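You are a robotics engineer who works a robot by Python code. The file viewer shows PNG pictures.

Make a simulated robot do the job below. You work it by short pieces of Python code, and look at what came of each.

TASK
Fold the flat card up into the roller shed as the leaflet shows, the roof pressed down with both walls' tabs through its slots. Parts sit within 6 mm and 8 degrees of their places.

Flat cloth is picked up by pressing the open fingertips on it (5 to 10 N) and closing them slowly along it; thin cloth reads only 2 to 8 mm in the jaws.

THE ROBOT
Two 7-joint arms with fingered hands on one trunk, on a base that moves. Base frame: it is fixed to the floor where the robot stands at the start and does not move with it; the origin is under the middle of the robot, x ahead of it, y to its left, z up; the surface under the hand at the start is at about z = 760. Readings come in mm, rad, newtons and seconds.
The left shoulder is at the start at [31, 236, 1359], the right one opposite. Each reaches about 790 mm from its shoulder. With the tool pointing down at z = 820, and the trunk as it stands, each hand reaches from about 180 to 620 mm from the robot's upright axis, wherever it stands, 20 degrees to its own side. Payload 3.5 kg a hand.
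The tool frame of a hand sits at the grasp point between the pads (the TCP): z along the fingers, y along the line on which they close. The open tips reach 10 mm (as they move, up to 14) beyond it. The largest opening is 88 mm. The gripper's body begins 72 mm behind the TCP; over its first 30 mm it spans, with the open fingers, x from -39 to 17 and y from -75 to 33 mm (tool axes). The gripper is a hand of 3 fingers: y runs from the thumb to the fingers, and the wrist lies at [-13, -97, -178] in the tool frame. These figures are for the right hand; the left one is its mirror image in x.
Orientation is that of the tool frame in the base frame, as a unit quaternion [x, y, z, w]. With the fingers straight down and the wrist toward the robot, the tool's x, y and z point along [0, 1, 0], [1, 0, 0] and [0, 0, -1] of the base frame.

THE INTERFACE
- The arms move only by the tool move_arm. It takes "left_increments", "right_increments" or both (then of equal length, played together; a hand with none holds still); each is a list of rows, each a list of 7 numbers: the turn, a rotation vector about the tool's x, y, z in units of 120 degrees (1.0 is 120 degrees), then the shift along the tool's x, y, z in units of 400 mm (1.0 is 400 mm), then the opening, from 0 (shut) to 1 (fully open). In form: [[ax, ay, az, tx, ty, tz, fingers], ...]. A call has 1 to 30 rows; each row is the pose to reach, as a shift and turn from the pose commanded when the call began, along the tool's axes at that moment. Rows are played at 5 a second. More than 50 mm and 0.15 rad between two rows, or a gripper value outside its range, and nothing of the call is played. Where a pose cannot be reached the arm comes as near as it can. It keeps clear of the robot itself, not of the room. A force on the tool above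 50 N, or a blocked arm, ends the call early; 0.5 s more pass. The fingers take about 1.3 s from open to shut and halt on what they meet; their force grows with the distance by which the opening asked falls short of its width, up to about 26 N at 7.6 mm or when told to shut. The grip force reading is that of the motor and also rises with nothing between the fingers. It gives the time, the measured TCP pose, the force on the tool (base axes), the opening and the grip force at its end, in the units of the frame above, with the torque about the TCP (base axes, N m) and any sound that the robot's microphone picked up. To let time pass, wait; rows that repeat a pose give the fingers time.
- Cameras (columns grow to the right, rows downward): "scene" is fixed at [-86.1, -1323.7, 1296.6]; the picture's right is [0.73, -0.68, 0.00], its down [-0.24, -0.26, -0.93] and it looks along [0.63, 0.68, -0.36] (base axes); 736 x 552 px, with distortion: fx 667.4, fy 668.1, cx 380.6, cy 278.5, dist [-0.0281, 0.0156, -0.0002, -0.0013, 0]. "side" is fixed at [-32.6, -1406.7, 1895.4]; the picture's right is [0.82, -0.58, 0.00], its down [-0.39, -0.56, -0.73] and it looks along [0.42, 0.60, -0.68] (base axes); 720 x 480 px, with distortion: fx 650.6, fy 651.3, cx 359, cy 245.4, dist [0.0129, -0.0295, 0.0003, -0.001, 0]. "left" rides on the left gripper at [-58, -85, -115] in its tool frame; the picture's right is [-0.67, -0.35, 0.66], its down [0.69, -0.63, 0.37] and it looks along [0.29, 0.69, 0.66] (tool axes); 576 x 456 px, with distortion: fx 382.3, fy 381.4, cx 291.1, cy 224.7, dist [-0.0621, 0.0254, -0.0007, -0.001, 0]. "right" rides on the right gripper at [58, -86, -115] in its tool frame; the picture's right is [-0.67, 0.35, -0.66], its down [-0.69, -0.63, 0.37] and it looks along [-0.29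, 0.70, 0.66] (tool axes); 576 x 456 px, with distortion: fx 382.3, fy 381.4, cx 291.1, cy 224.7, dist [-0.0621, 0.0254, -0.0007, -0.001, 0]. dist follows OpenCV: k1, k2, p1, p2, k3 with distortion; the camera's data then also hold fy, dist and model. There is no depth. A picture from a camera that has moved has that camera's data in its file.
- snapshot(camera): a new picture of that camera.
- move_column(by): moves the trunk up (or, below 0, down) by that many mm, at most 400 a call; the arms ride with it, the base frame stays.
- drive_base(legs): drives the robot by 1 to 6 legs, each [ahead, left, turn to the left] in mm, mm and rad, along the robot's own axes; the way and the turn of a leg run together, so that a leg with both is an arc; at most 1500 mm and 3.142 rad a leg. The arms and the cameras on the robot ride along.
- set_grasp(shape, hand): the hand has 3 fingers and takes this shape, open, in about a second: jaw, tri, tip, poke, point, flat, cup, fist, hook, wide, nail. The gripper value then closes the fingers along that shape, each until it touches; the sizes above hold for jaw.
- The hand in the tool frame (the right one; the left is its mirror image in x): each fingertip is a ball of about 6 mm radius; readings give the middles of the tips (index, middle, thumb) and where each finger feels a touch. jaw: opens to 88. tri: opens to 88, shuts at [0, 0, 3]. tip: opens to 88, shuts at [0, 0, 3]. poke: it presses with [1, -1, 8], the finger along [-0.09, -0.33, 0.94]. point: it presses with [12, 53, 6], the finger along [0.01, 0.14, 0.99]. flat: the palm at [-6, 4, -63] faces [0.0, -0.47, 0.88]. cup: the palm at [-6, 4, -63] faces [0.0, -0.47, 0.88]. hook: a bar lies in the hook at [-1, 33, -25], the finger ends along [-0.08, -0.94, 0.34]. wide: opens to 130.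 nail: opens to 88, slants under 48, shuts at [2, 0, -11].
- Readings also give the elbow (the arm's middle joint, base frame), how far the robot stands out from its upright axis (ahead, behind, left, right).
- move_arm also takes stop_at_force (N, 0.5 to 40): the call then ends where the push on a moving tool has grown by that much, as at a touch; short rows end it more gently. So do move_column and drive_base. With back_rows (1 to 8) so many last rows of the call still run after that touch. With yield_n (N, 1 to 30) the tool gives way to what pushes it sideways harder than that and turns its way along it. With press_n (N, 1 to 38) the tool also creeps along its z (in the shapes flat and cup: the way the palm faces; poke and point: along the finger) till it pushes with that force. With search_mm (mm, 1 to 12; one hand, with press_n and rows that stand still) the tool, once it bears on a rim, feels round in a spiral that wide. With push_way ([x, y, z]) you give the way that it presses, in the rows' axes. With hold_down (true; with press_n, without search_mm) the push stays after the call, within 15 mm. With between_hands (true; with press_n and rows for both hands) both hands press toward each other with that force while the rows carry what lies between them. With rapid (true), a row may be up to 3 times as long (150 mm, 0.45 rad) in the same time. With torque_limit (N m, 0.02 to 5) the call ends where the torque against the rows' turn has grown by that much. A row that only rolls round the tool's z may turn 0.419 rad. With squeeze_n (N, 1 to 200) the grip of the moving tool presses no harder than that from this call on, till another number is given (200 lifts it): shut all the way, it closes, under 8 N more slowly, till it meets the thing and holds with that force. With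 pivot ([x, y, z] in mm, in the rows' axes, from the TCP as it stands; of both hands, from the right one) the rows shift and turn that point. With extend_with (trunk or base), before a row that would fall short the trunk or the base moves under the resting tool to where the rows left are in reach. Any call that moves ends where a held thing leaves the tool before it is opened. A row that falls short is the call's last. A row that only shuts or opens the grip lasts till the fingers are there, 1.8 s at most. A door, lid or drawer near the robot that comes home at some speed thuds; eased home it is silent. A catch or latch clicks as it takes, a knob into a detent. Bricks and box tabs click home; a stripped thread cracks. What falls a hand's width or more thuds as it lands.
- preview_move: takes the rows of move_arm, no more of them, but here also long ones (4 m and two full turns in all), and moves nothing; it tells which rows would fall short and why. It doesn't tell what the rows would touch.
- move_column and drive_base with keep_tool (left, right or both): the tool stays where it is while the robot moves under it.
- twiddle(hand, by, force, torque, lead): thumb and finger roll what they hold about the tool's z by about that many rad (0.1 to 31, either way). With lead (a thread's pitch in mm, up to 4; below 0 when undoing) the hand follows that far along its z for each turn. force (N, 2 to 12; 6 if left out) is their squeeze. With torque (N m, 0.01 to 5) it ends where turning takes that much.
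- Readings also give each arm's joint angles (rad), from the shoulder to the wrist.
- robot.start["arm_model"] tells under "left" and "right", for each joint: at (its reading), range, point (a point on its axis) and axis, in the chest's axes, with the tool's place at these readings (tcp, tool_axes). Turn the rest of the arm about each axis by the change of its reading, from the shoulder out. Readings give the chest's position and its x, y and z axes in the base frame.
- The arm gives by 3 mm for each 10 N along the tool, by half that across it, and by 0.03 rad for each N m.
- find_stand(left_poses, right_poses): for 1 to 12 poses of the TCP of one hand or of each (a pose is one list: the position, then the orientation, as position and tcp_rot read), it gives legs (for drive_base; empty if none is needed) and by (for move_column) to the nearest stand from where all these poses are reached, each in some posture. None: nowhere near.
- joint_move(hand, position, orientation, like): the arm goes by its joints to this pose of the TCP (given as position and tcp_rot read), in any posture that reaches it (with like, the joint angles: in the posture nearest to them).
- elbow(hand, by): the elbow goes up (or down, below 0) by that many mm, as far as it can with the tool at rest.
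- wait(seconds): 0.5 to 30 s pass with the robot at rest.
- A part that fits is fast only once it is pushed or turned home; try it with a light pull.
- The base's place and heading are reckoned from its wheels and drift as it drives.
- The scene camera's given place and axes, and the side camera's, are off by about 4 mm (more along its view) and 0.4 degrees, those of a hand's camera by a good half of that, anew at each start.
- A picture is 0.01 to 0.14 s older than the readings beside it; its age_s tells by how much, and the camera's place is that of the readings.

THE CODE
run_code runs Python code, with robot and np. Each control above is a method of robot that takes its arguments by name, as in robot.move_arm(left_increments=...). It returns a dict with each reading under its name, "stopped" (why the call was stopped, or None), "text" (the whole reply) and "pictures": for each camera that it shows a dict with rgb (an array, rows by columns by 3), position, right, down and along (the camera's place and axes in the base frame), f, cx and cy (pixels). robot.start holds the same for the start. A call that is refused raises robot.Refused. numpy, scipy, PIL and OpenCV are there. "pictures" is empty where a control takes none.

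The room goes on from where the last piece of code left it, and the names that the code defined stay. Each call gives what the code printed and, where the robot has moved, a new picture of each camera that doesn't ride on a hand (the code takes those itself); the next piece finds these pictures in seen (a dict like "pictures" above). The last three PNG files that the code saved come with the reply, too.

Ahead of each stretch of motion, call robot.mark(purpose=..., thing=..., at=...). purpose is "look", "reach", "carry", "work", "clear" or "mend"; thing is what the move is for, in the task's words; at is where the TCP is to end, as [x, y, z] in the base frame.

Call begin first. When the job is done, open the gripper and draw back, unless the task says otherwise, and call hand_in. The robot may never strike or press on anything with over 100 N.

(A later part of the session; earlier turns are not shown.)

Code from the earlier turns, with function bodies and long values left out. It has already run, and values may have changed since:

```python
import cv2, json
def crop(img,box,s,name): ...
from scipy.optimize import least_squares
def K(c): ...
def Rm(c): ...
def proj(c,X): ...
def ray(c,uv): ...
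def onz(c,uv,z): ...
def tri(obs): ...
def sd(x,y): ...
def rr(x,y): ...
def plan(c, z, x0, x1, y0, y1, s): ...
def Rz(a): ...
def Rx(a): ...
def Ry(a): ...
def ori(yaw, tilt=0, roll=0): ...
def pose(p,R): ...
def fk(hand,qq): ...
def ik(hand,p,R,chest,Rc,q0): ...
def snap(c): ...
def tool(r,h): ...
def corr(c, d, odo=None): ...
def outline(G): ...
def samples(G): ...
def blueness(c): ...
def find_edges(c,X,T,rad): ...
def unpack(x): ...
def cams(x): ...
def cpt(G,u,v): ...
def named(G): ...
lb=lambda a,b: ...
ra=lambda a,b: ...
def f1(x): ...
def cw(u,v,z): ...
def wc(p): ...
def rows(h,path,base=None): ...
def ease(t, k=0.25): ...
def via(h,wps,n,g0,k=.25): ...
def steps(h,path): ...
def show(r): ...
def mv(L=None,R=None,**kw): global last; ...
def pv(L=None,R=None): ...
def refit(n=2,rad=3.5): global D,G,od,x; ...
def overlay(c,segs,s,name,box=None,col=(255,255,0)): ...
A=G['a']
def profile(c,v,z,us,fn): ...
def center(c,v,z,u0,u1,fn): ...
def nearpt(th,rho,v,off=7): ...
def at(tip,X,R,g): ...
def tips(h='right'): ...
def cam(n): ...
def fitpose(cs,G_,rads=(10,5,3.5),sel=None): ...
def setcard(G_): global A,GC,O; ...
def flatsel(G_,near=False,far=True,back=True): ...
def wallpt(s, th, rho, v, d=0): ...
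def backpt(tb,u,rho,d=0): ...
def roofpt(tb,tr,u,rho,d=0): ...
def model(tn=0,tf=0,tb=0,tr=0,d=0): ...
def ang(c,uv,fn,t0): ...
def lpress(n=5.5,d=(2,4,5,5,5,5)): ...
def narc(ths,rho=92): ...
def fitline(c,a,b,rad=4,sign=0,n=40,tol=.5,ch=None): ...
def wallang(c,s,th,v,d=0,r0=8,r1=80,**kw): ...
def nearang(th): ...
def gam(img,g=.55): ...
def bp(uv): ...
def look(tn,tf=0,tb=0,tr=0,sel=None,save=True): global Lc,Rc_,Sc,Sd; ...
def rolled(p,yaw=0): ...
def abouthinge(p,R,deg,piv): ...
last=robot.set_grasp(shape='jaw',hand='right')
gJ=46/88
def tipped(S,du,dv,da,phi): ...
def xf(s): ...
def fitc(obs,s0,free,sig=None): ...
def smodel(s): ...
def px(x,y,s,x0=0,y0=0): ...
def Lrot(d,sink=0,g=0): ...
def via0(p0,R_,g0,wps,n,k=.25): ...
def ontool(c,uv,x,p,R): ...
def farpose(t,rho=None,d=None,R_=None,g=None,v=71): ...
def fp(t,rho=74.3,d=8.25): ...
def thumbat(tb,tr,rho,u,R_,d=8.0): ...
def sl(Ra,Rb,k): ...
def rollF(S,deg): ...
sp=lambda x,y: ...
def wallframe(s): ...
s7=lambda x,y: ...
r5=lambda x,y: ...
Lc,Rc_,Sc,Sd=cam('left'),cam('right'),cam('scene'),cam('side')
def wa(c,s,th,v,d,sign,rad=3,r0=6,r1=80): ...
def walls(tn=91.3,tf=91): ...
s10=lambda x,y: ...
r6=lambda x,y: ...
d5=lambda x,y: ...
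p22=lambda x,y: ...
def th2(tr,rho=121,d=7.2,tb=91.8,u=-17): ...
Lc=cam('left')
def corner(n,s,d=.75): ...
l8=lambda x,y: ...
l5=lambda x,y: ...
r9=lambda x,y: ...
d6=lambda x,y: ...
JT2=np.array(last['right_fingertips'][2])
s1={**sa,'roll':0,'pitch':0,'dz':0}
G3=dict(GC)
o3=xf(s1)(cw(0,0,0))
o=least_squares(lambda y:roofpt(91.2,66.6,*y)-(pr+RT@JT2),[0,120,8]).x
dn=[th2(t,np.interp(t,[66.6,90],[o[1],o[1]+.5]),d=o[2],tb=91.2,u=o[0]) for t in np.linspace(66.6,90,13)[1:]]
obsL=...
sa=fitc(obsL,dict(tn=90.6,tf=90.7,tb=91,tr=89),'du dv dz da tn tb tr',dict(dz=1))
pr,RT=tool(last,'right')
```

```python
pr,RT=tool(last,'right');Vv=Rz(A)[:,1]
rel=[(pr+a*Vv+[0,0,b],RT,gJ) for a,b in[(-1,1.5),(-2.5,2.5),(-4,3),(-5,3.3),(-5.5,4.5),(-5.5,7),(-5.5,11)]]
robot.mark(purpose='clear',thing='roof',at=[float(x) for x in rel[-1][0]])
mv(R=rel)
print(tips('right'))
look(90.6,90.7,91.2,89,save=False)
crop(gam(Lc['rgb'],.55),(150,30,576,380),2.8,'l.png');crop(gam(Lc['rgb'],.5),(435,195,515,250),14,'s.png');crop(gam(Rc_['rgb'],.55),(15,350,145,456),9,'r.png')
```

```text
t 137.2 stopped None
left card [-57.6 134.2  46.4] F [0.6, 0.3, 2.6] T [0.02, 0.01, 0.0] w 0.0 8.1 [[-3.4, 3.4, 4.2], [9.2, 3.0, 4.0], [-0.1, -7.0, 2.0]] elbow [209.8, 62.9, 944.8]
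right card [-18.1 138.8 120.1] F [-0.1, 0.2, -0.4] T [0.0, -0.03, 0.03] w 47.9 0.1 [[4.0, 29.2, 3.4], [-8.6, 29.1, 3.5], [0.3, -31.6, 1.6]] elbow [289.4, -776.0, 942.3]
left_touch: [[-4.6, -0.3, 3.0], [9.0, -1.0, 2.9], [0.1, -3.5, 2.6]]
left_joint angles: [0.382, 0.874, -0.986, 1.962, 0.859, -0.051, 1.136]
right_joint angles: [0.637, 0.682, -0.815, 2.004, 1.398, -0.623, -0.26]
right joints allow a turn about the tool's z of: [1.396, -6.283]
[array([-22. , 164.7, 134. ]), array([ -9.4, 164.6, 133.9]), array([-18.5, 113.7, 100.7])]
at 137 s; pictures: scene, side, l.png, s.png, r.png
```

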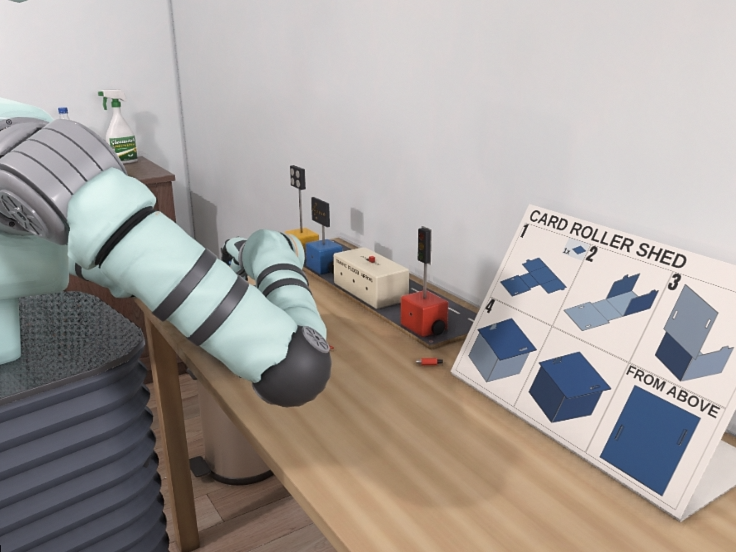

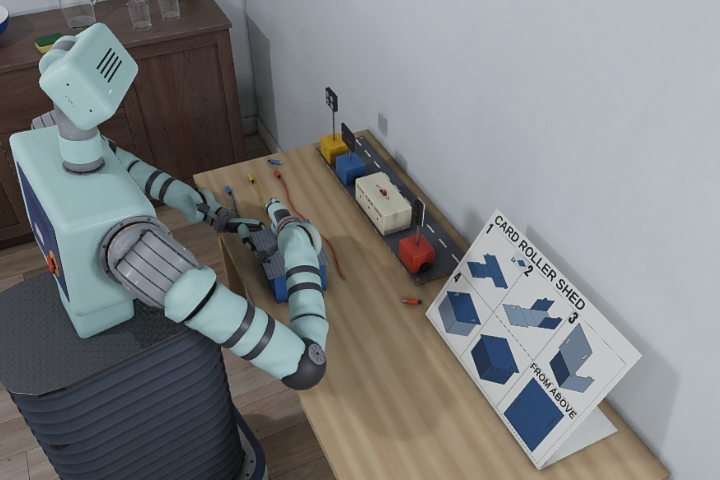

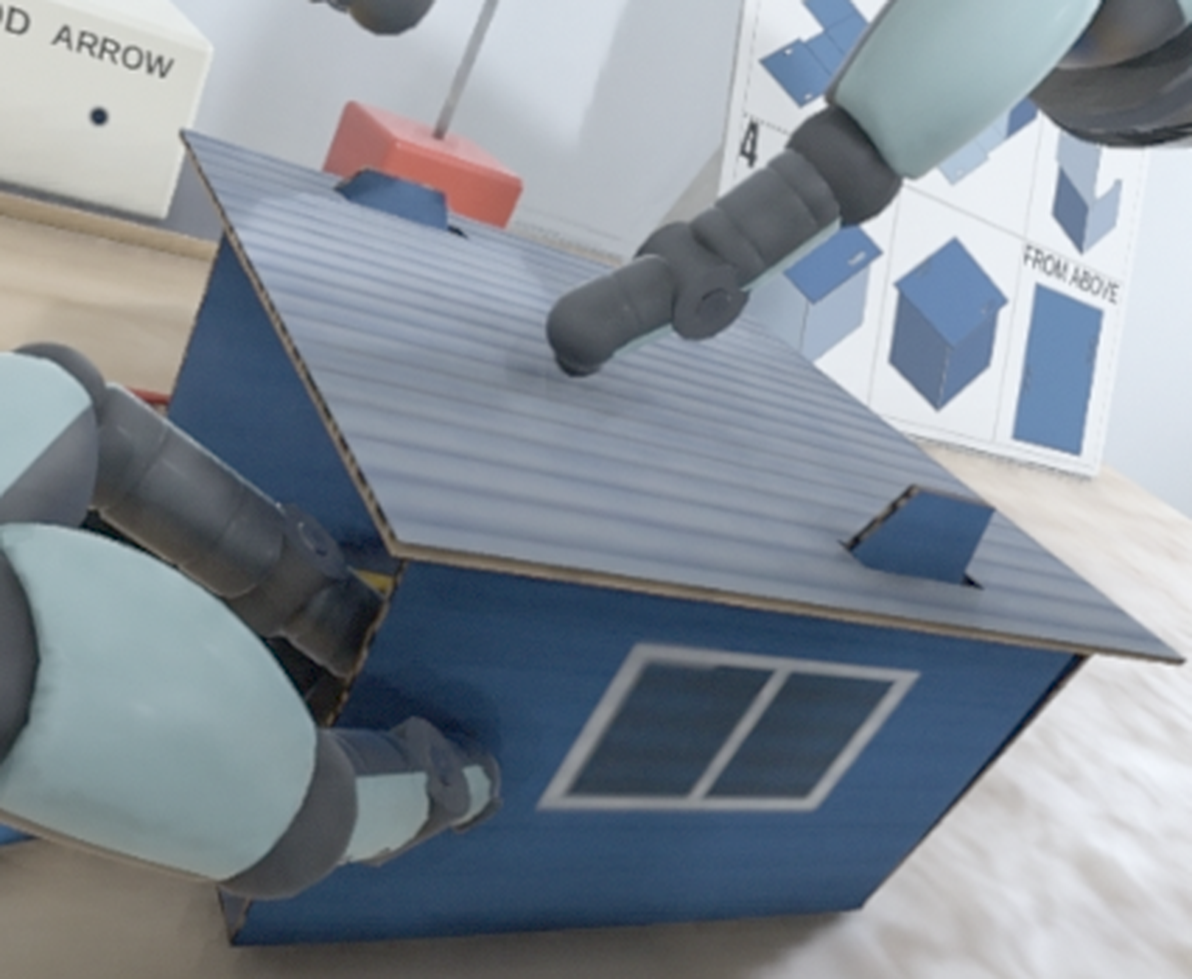

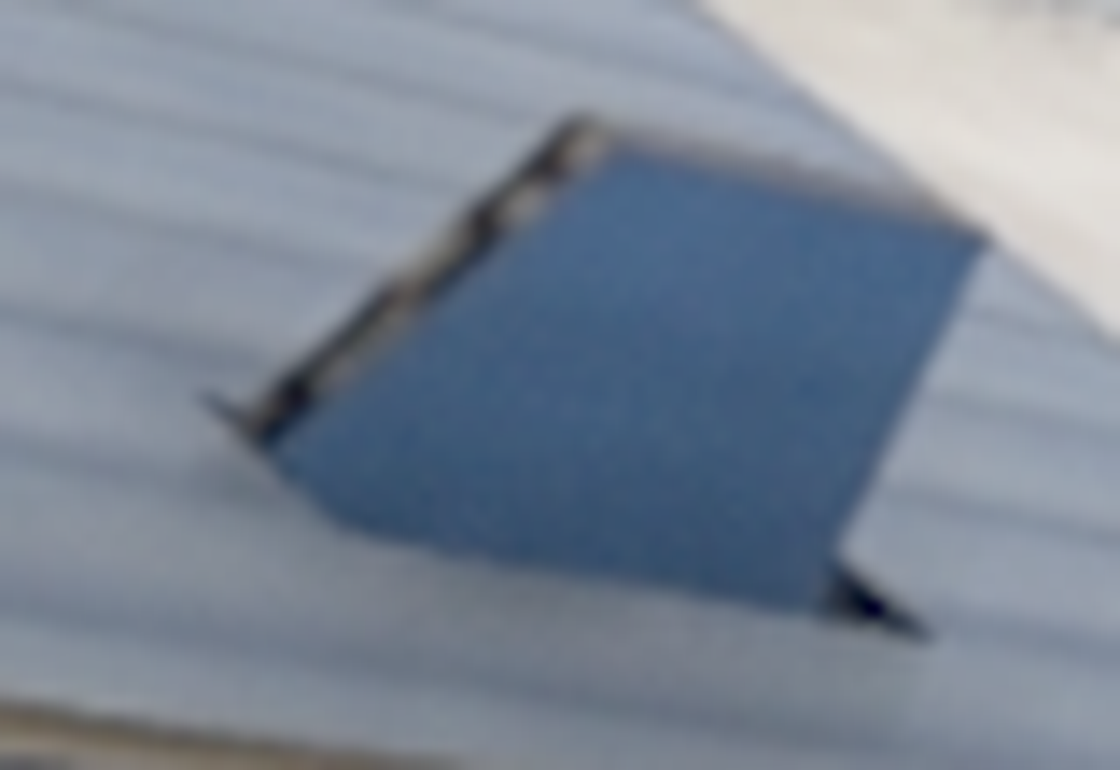

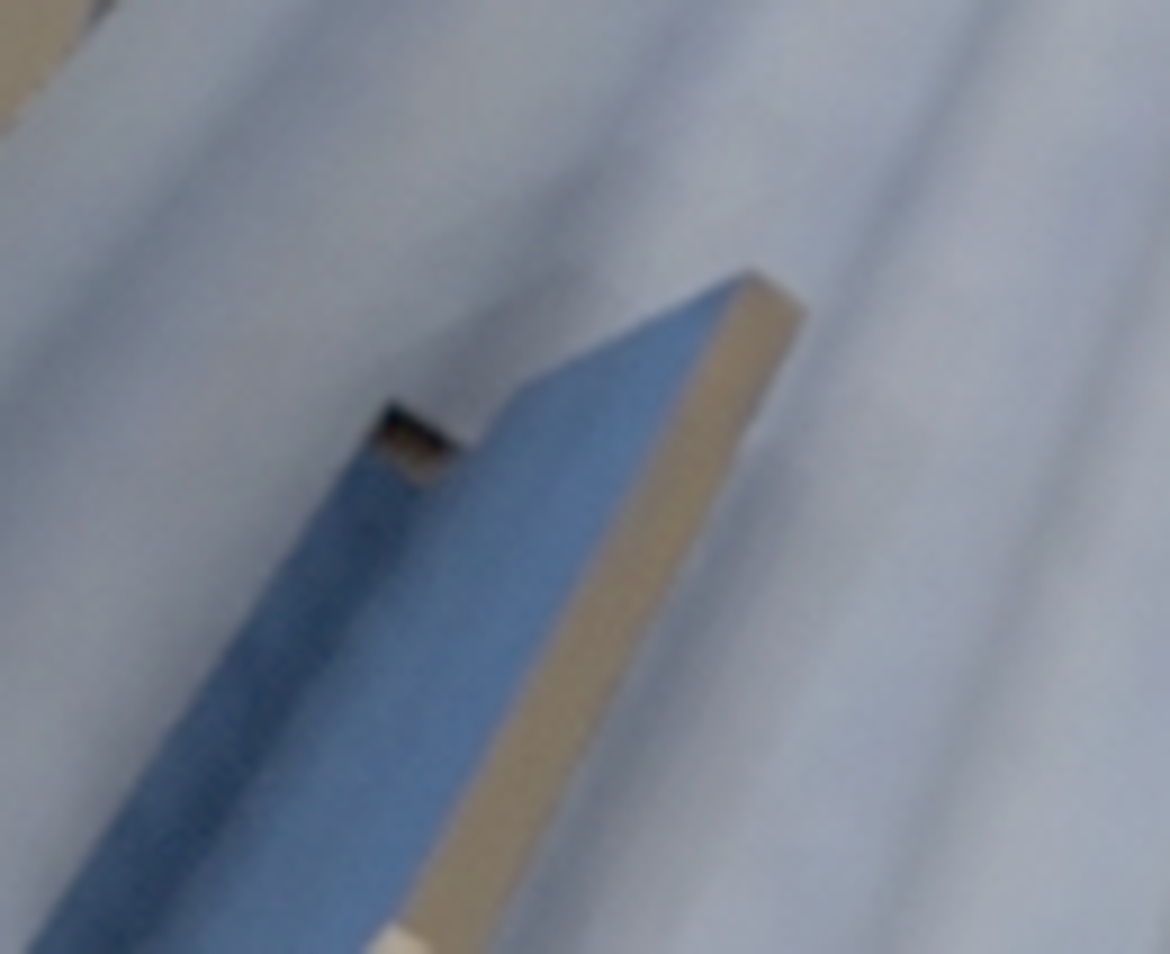

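```python
c28=lambda x,y:px(x,y,2.8,150,30)
obsL=[(Lc,'rnE',c28(396,549)),(Lc,'rfE',c28(183,130)),(Lc,'rnC',c28(1184,660)),(Lc,'nFB',c28(232,944),1.6),(Lc,'bnB',c28(863,908),1.6),(Lc,'ntF',c28(915,488)),(Lc,'ntB',c28(993,508))]
sa=fitc(obsL,dict(tn=90.6,tf=90.7,tb=89,tr=90),'du dv dz da tn tb tr',dict(dz=1))
pl,Rl=tool(last,'left');pr,RT=tool(last,'right');g1=24/88
p1=pl+[0,0,1]
pathL=[(p1,Rl,.14),(p1,Rl,g1),(p1,Rl,g1)]+via0(p1,Rl,g1,[(p1+30*Vv+[0,0,1],Rl,g1),(p1+52*Vv+[0,0,10],Rl,g1),(cw(-72,240,115),Rl,1)],11,k=.25)
pathR=via('right',[(pr+[0,0,35]-5*Vv,RT,gJ),(cw(-22,70,205),RT,.75),(cw(-25,-70,215),RT,1)],14,gJ,k=.25)
for (q,Q,g),(q2,_,g2) in zip(pathR,pathL): print(wc(q).round(),round(g,2),'|',wc(q2).round(),round(g2,2))
print(steps('left',pathL),steps('right',pathR))
t=robot.preview_move(left_increments=rows('left',pathL),right_increments=rows('right',pathR))['text'];print(t)
if t.startswith('every row is in reach'):
    robot.mark(purpose='clear',thing='roller shed',at=[float(x) for x in pathL[-1][0]])
    mv(pathL,pathR)
    look(90.6,90.7,sa['tb'],sa['tr'],save=False)
    crop(gam(Lc['rgb'],.7),(0,0,576,456),2,'l.png');crop(gam(Rc_['rgb'],.8),(0,0,576,456),2,'r.png');crop(gam(Sd['rgb'],.8),(220,190,360,320),8,'s.png')
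```

```text
{'du': 0.34, 'dv': 0.16, 'dz': -0.58, 'da': 0.04, 'tn': 90.97, 'tb': 88.81, 'tr': 91.03}
[('rnE', [0.2, -0.6]), ('rfE', [-0.2, 2.1]), ('rnC', [-0.7, 1.7]), ('nFB', [-0.1, 0.3]), ('bnB', [-0.9, 0.3]), ('ntF', [1.1, -0.7]), ('ntB', [0.3, -1.1])]
[-18. 139. 124.] 0.52 | [-58. 134.  47.] 0.14
[-18. 138. 135.] 0.52 | [-58. 134.  47.] 0.27
[-18. 135. 152.] 0.52 | [-58. 134.  47.] 0.27
[-19. 125. 171.] 0.58 | [-58. 137.  47.] 0.27
[-20. 105. 189.] 0.65 | [-58. 146.  48.] 0.27
[-21.  81. 202.] 0.72 | [-58. 161.  48.] 0.27
[-22.  59. 207.] 0.77 | [-57. 176.  52.] 0.27
[-23.  37. 209.] 0.81 | [-59. 190.  60.] 0.32
[-24.  14. 212.] 0.86 | [-62. 202.  69.] 0.47
[-24. -11. 213.] 0.9 | [-65. 214.  79.] 0.61
[-25. -35. 214.] 0.94 | [-68. 225.  91.] 0.76
[-25. -54. 215.] 0.98 | [-70. 234. 104.] 0.89
[-25. -66. 215.] 0.99 | [-72. 238. 112.] 0.97
[-25. -70. 215.] 1.0 | [-72. 240. 115.] 1.0
[16.532, 0.0] [26.972, 0.0]
every row is in reach
left fingertips at the last pose, as now bent (base frame): [[444.0, -249.0, 876.0], [446.0, -244.0, 864.0], [435.0, -243.0, 873.0]]
right fingertips at the last pose, as now bent (base frame): [[414.0, -529.0, 990.0], [427.0, -532.0, 990.0], [406.0, -579.0, 956.0]]
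t 140.5 stopped None
left card [-70.8 240.2 114.4] F [0.5, -0.1, -0.1] T [0.0, 0.01, 0.03] w 79.1 0.1 [[-4.9, 47.4, 3.3], [10.3, 47.9, 3.4], [-0.2, -47.9, 1.7]] elbow [231.1, 132.0, 1086.8]
right card [-22.9 -69.9 216.3] F [0.8, -0.2, 0.6] T [0.02, -0.01, 0.02] w 86.6 0.0 [[4.7, 49.1, 2.6], [-9.4, 50.3, 3.9], [0.2, -50.8, 0.9]] elbow [149.7, -908.1, 1046.6]
left_joint angles: [0.663, 1.375, -1.25, 2.103, 0.82, 0.307, 1.319]
right_joint angles: [0.098, 1.253, -0.099, 2.307, 2.354, -0.81, -0.757]
left joints allow a turn about the tool's z of: [6.283, -2.443]
right joints allow a turn about the tool's z of: [0.349, -3.316]
at 141 s; pictures: scene, side, l.png, r.png, s.png
```

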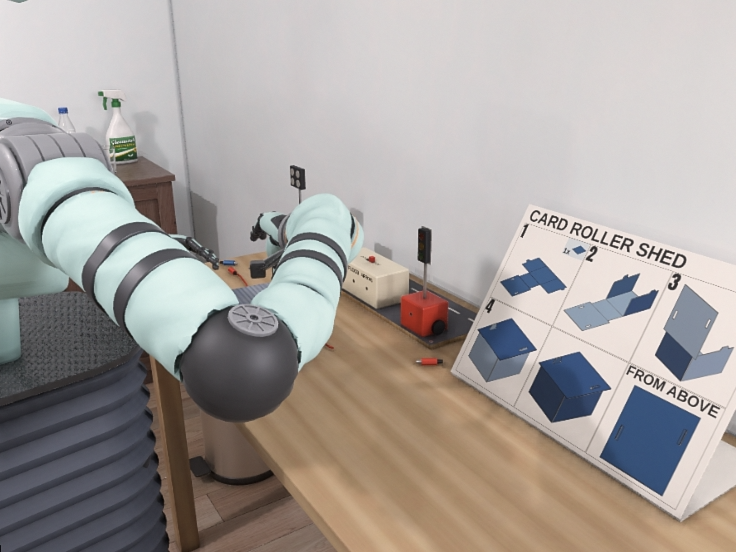

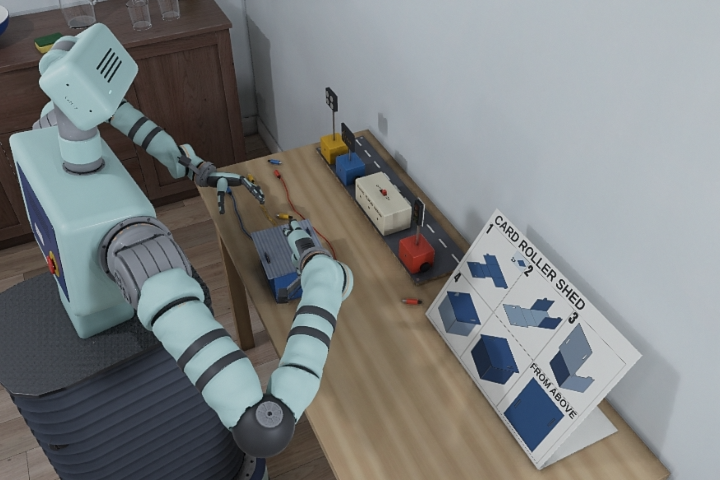

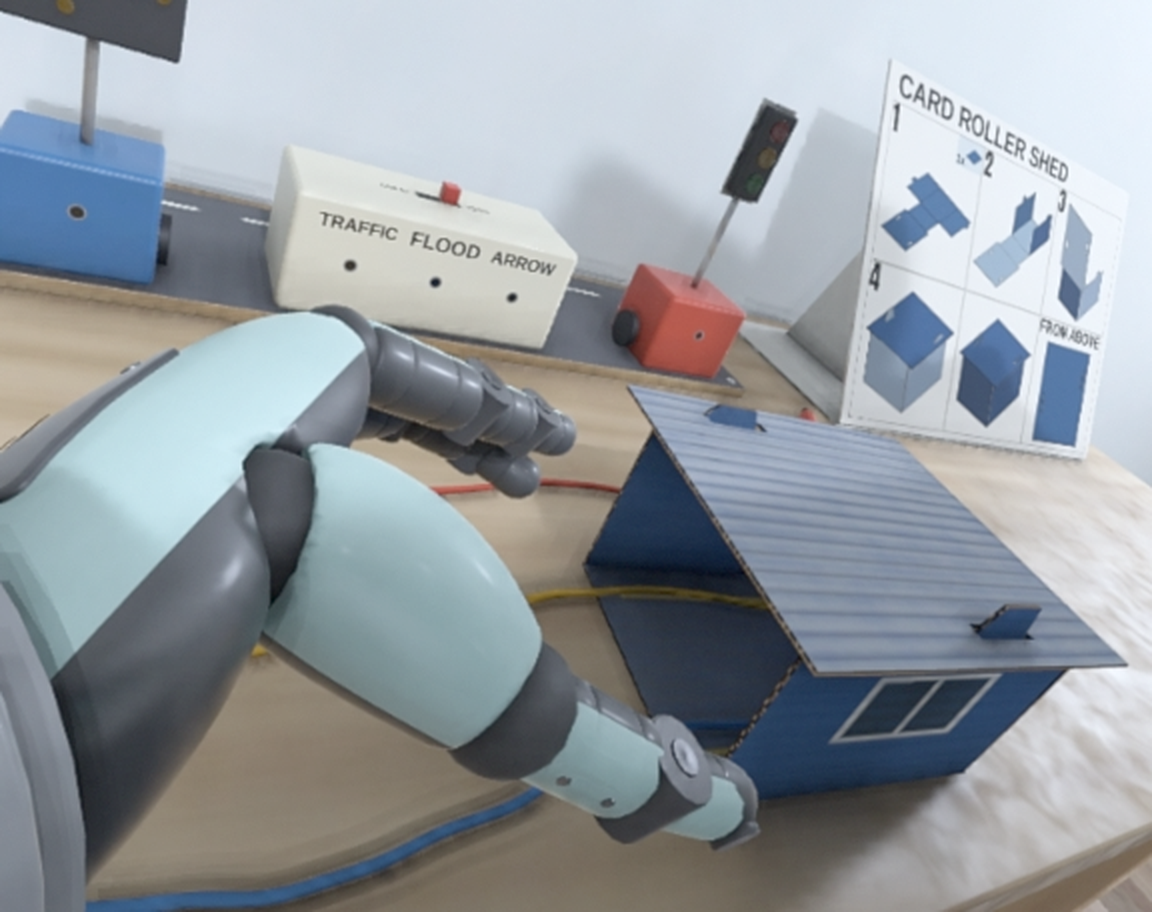

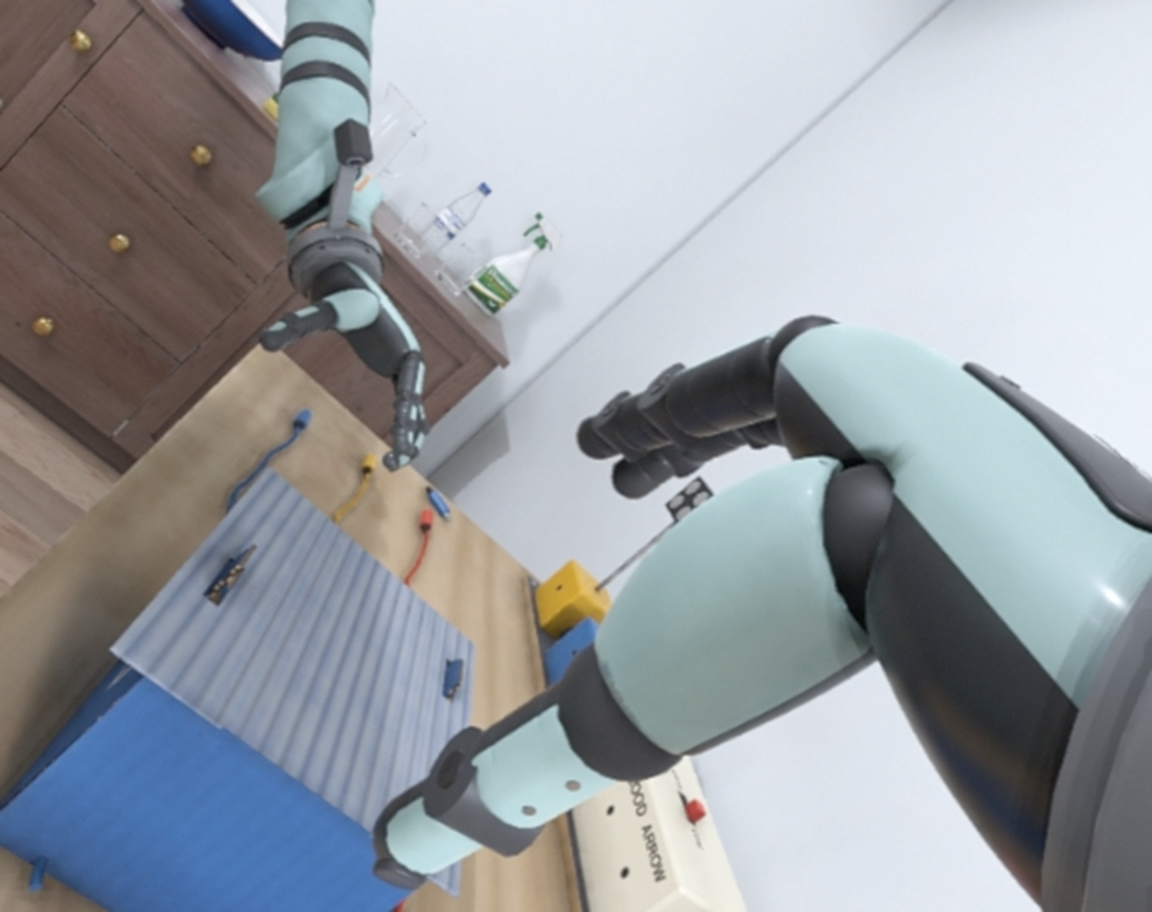

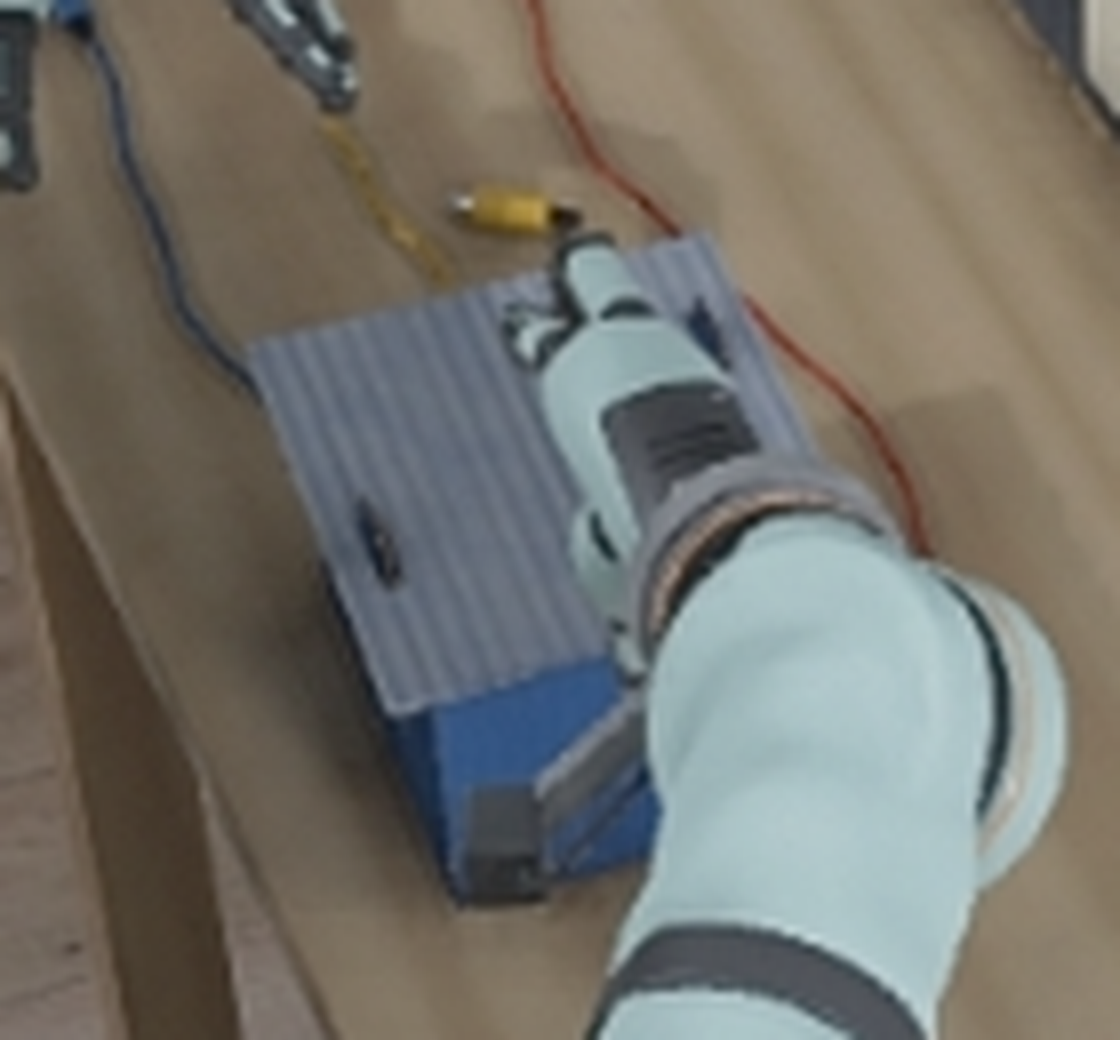

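```python
La,Ra=Lc,Rc_
last=robot.wait(seconds=4)
Lc,Rc_,Sc,Sd=cam('left'),cam('right'),cam('scene'),cam('side')
def shift(a,b,box):
    f=lambda c:np.float32(c['rgb'][box[1]:box[3],box[0]:box[2]].mean(2))
    return np.round(cv2.phaseCorrelate(f(a),f(b))[0],2)
print('roof corner shift px',shift(La,Lc,(380,300,440,360)),shift(La,Lc,(295,175,395,235)),'background',shift(La,Lc,(420,60,560,200)))
h2=lambda x,y:px(x,y,2)
obs=[(Lc,'rnE',h2(816,673)),(Lc,'rfE',h2(628,387)),(Lc,'rnC',h2(1127,664)),(Lc,'fFB',h2(585,565)),(Lc,'bnB',h2(963,772),1.6),(Lc,'ntF',h2(1005,606)),(Lc,'ntB',h2(1040,607)),(Lc,'ftF',h2(715,404)),(Lc,'ftB',h2(756,411)),
(Rc_,'rnE',h2(270,467)),(Rc_,'rnC',h2(111,651)),(Rc_,'rfE',h2(473,642)),(Rc_,'rfC',h2(459,894)),(Rc_,'ntF',h2(254,545)),(Rc_,'ftF',h2(463,659)),
(Sd,'rnE',px(245,343,8,220,190)),(Sd,'rfE',px(706,232,8,220,190)),(Sd,'rnC',px(393,716,8,220,190)),(Sd,'bnB',px(460,905,8,220,190))]
sf=fitc(obs,dict(tn=91,tf=90.7,tb=89,tr=90),'du dv dz da tn tf tb tr',dict(dz=1))
ideal={**sf,'tn':90,'tf':90,'tb':90,'tr':90}
print({n:round(float(np.linalg.norm(corner(n,sf)-corner(n,ideal))),1) for n in 'rnE rfE rnC rfC nFT fFT bnT'.split()})
print('floor middle moved',np.round(xf(sf)(cw(0,75,0))[:2]-(np.array([489.4,-486.4,0])+Rz(-3.88)@[0,75,0])[:2],1),'turned',round(A+sf['da']+3.88,1))
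overlay(Lc,smodel(sf),3.5,'l.png',(270,170,576,420));crop(gam(Lc['rgb'],.7),(270,170,576,420),3.5,'s.png');crop(gam(Rc_['rgb'],.8),(0,210,270,456),4,'r.png')
```

```text
roof corner shift px [-0.1 -0. ] [-0.2 -0.1] background [-0.2  0.1]
{'du': -0.58, 'dv': -1.45, 'dz': -0.1, 'da': 0.49, 'tn': 90.84, 'tf': 90.84, 'tb': 89.82, 'tr': 89.61}
[('rnE', [0.5, 0.4]), ('rfE', [-1.4, -0.4]), ('rnC', [-1.8, 0.9]), ('fFB', [-1.3, 0.4]), ('bnB', [-0.2, -0.6]), ('ntF', [1.2, -0.1]), ('ntB', [-0.2, -0.1]), ('ftF', [2.5, 0.1]), ('ftB', [-0.4, -0.0]), ('rnE', [-0.5, -0.6]), ('rnC', [-0.1, -0.8]), ('rfE', [1.6, 1.6]), ('rfC', [-0.0, 1.8]), ('ntF', [0.9, -0.4]), ('ftF', [0.6, -0.0]), ('rnE', [-0.6, 0.6]), ('rfE', [0.0, 0.0]), ('rnC', [-0.6, 0.2]), ('bnB', [-0.1, 0.9])]
{'rnE': 1.6, 'rfE': 1.6, 'rnC': 0.3, 'rfC': 0.3, 'nFT': 1.3, 'fFT': 1.2, 'bnT': 0.3}
floor middle moved [-23.7  -9. ] turned -10.0
at 147 s; pictures: scene, side, l.png, s.png, r.png
```

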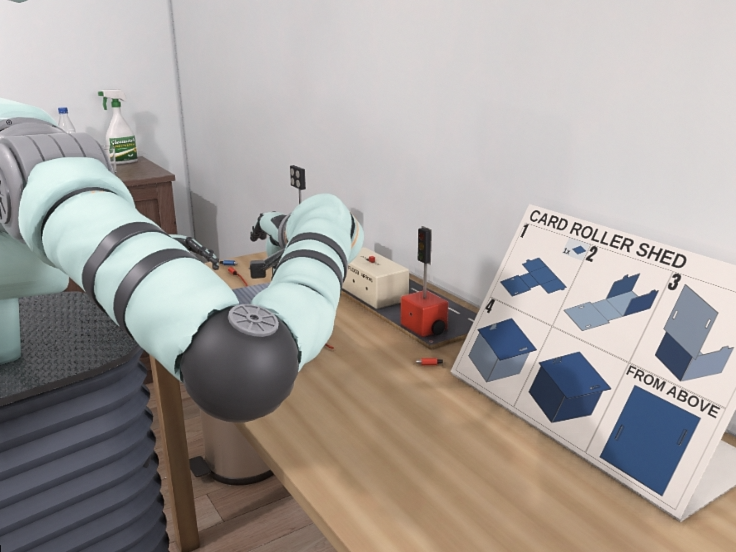

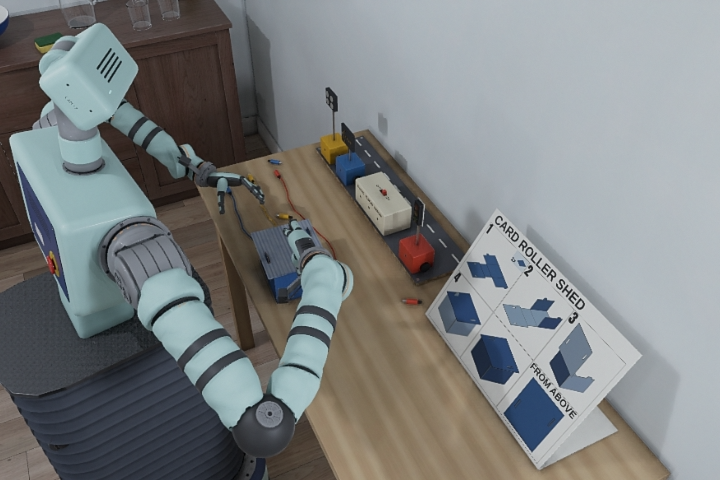

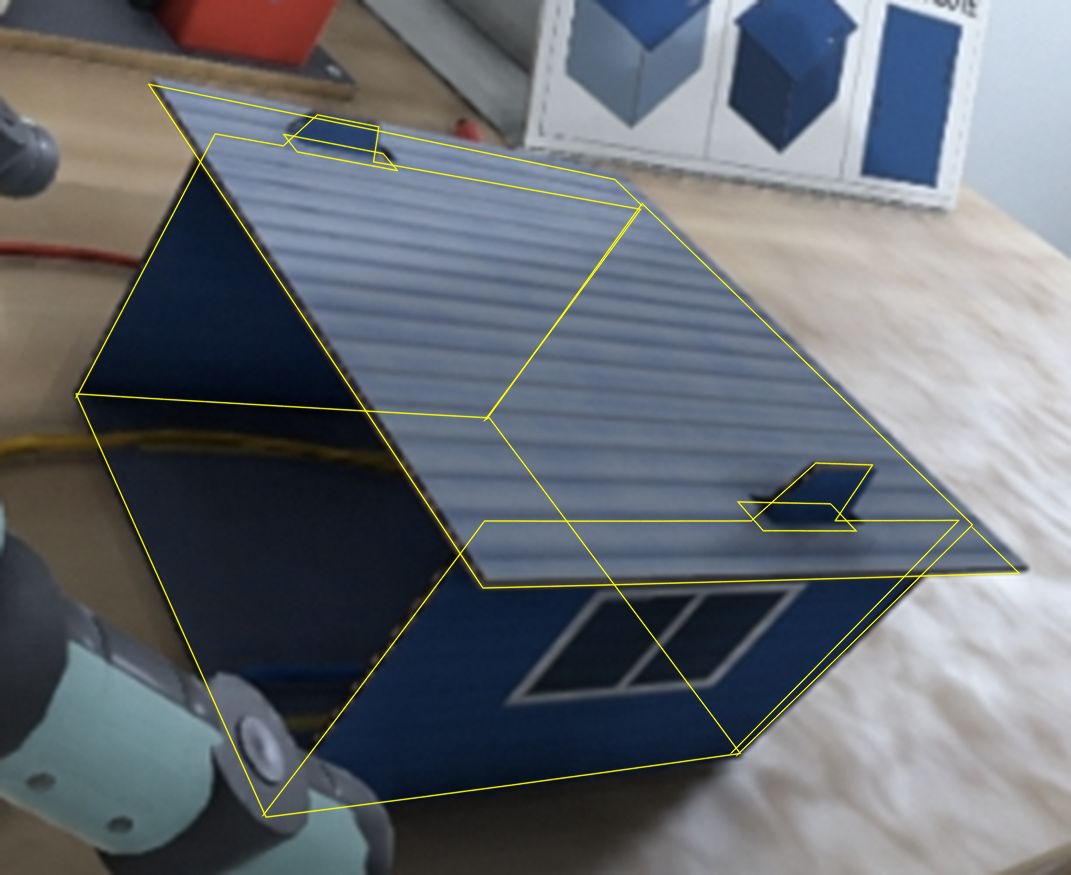

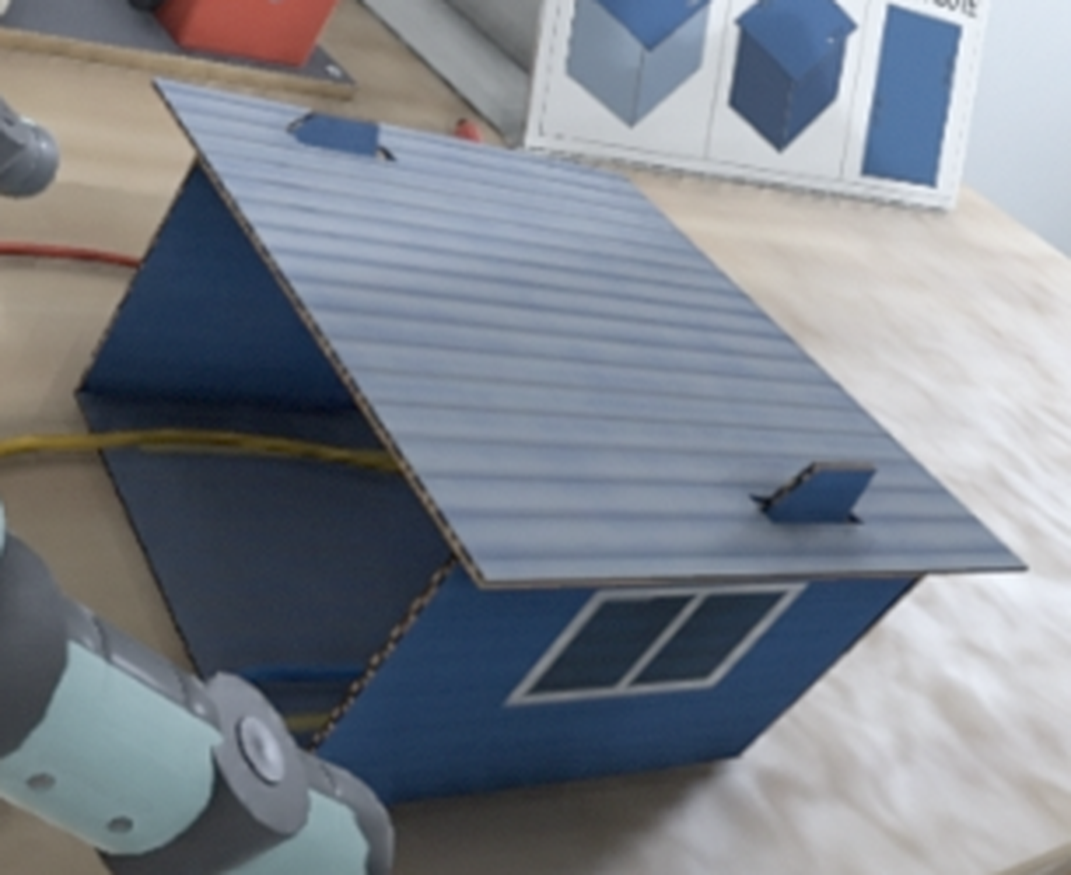

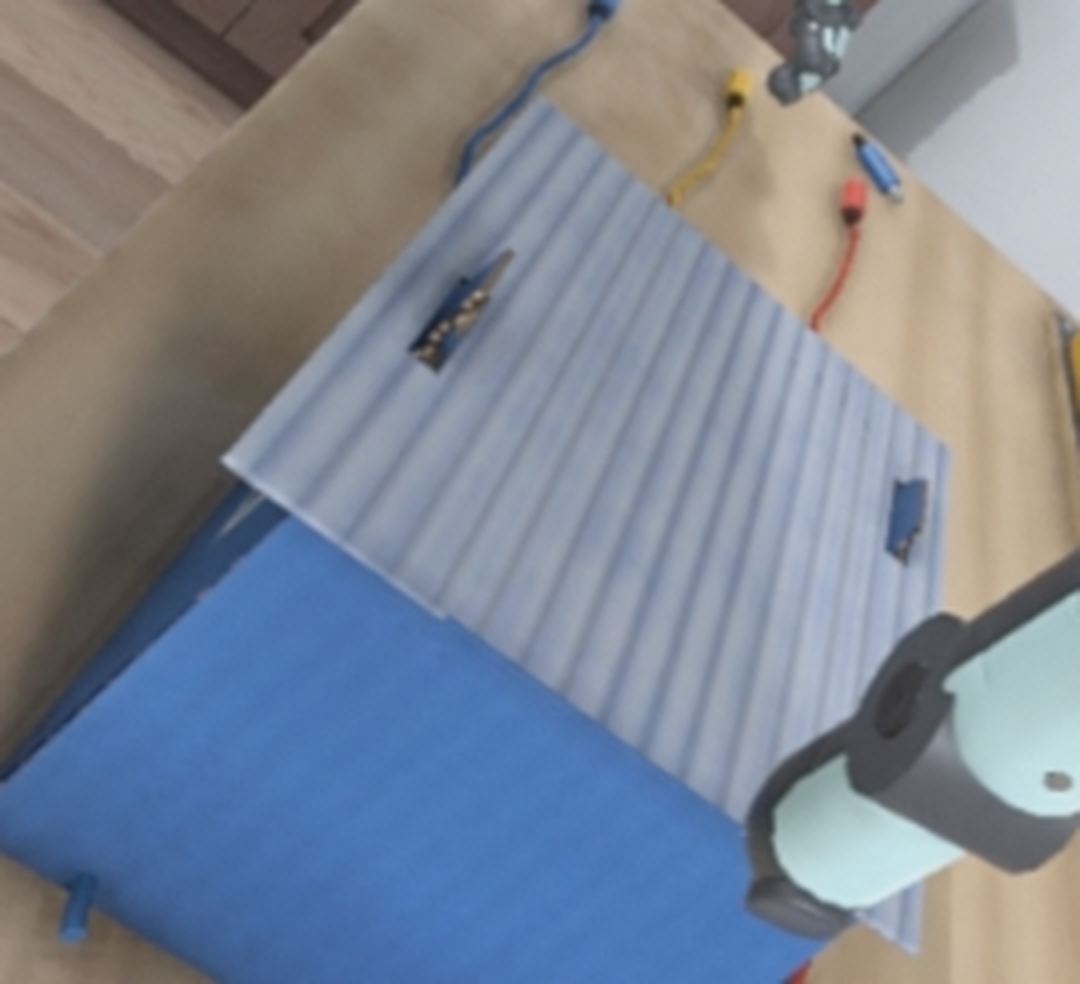

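Request:
hand_in()

```text
Handed in.
```

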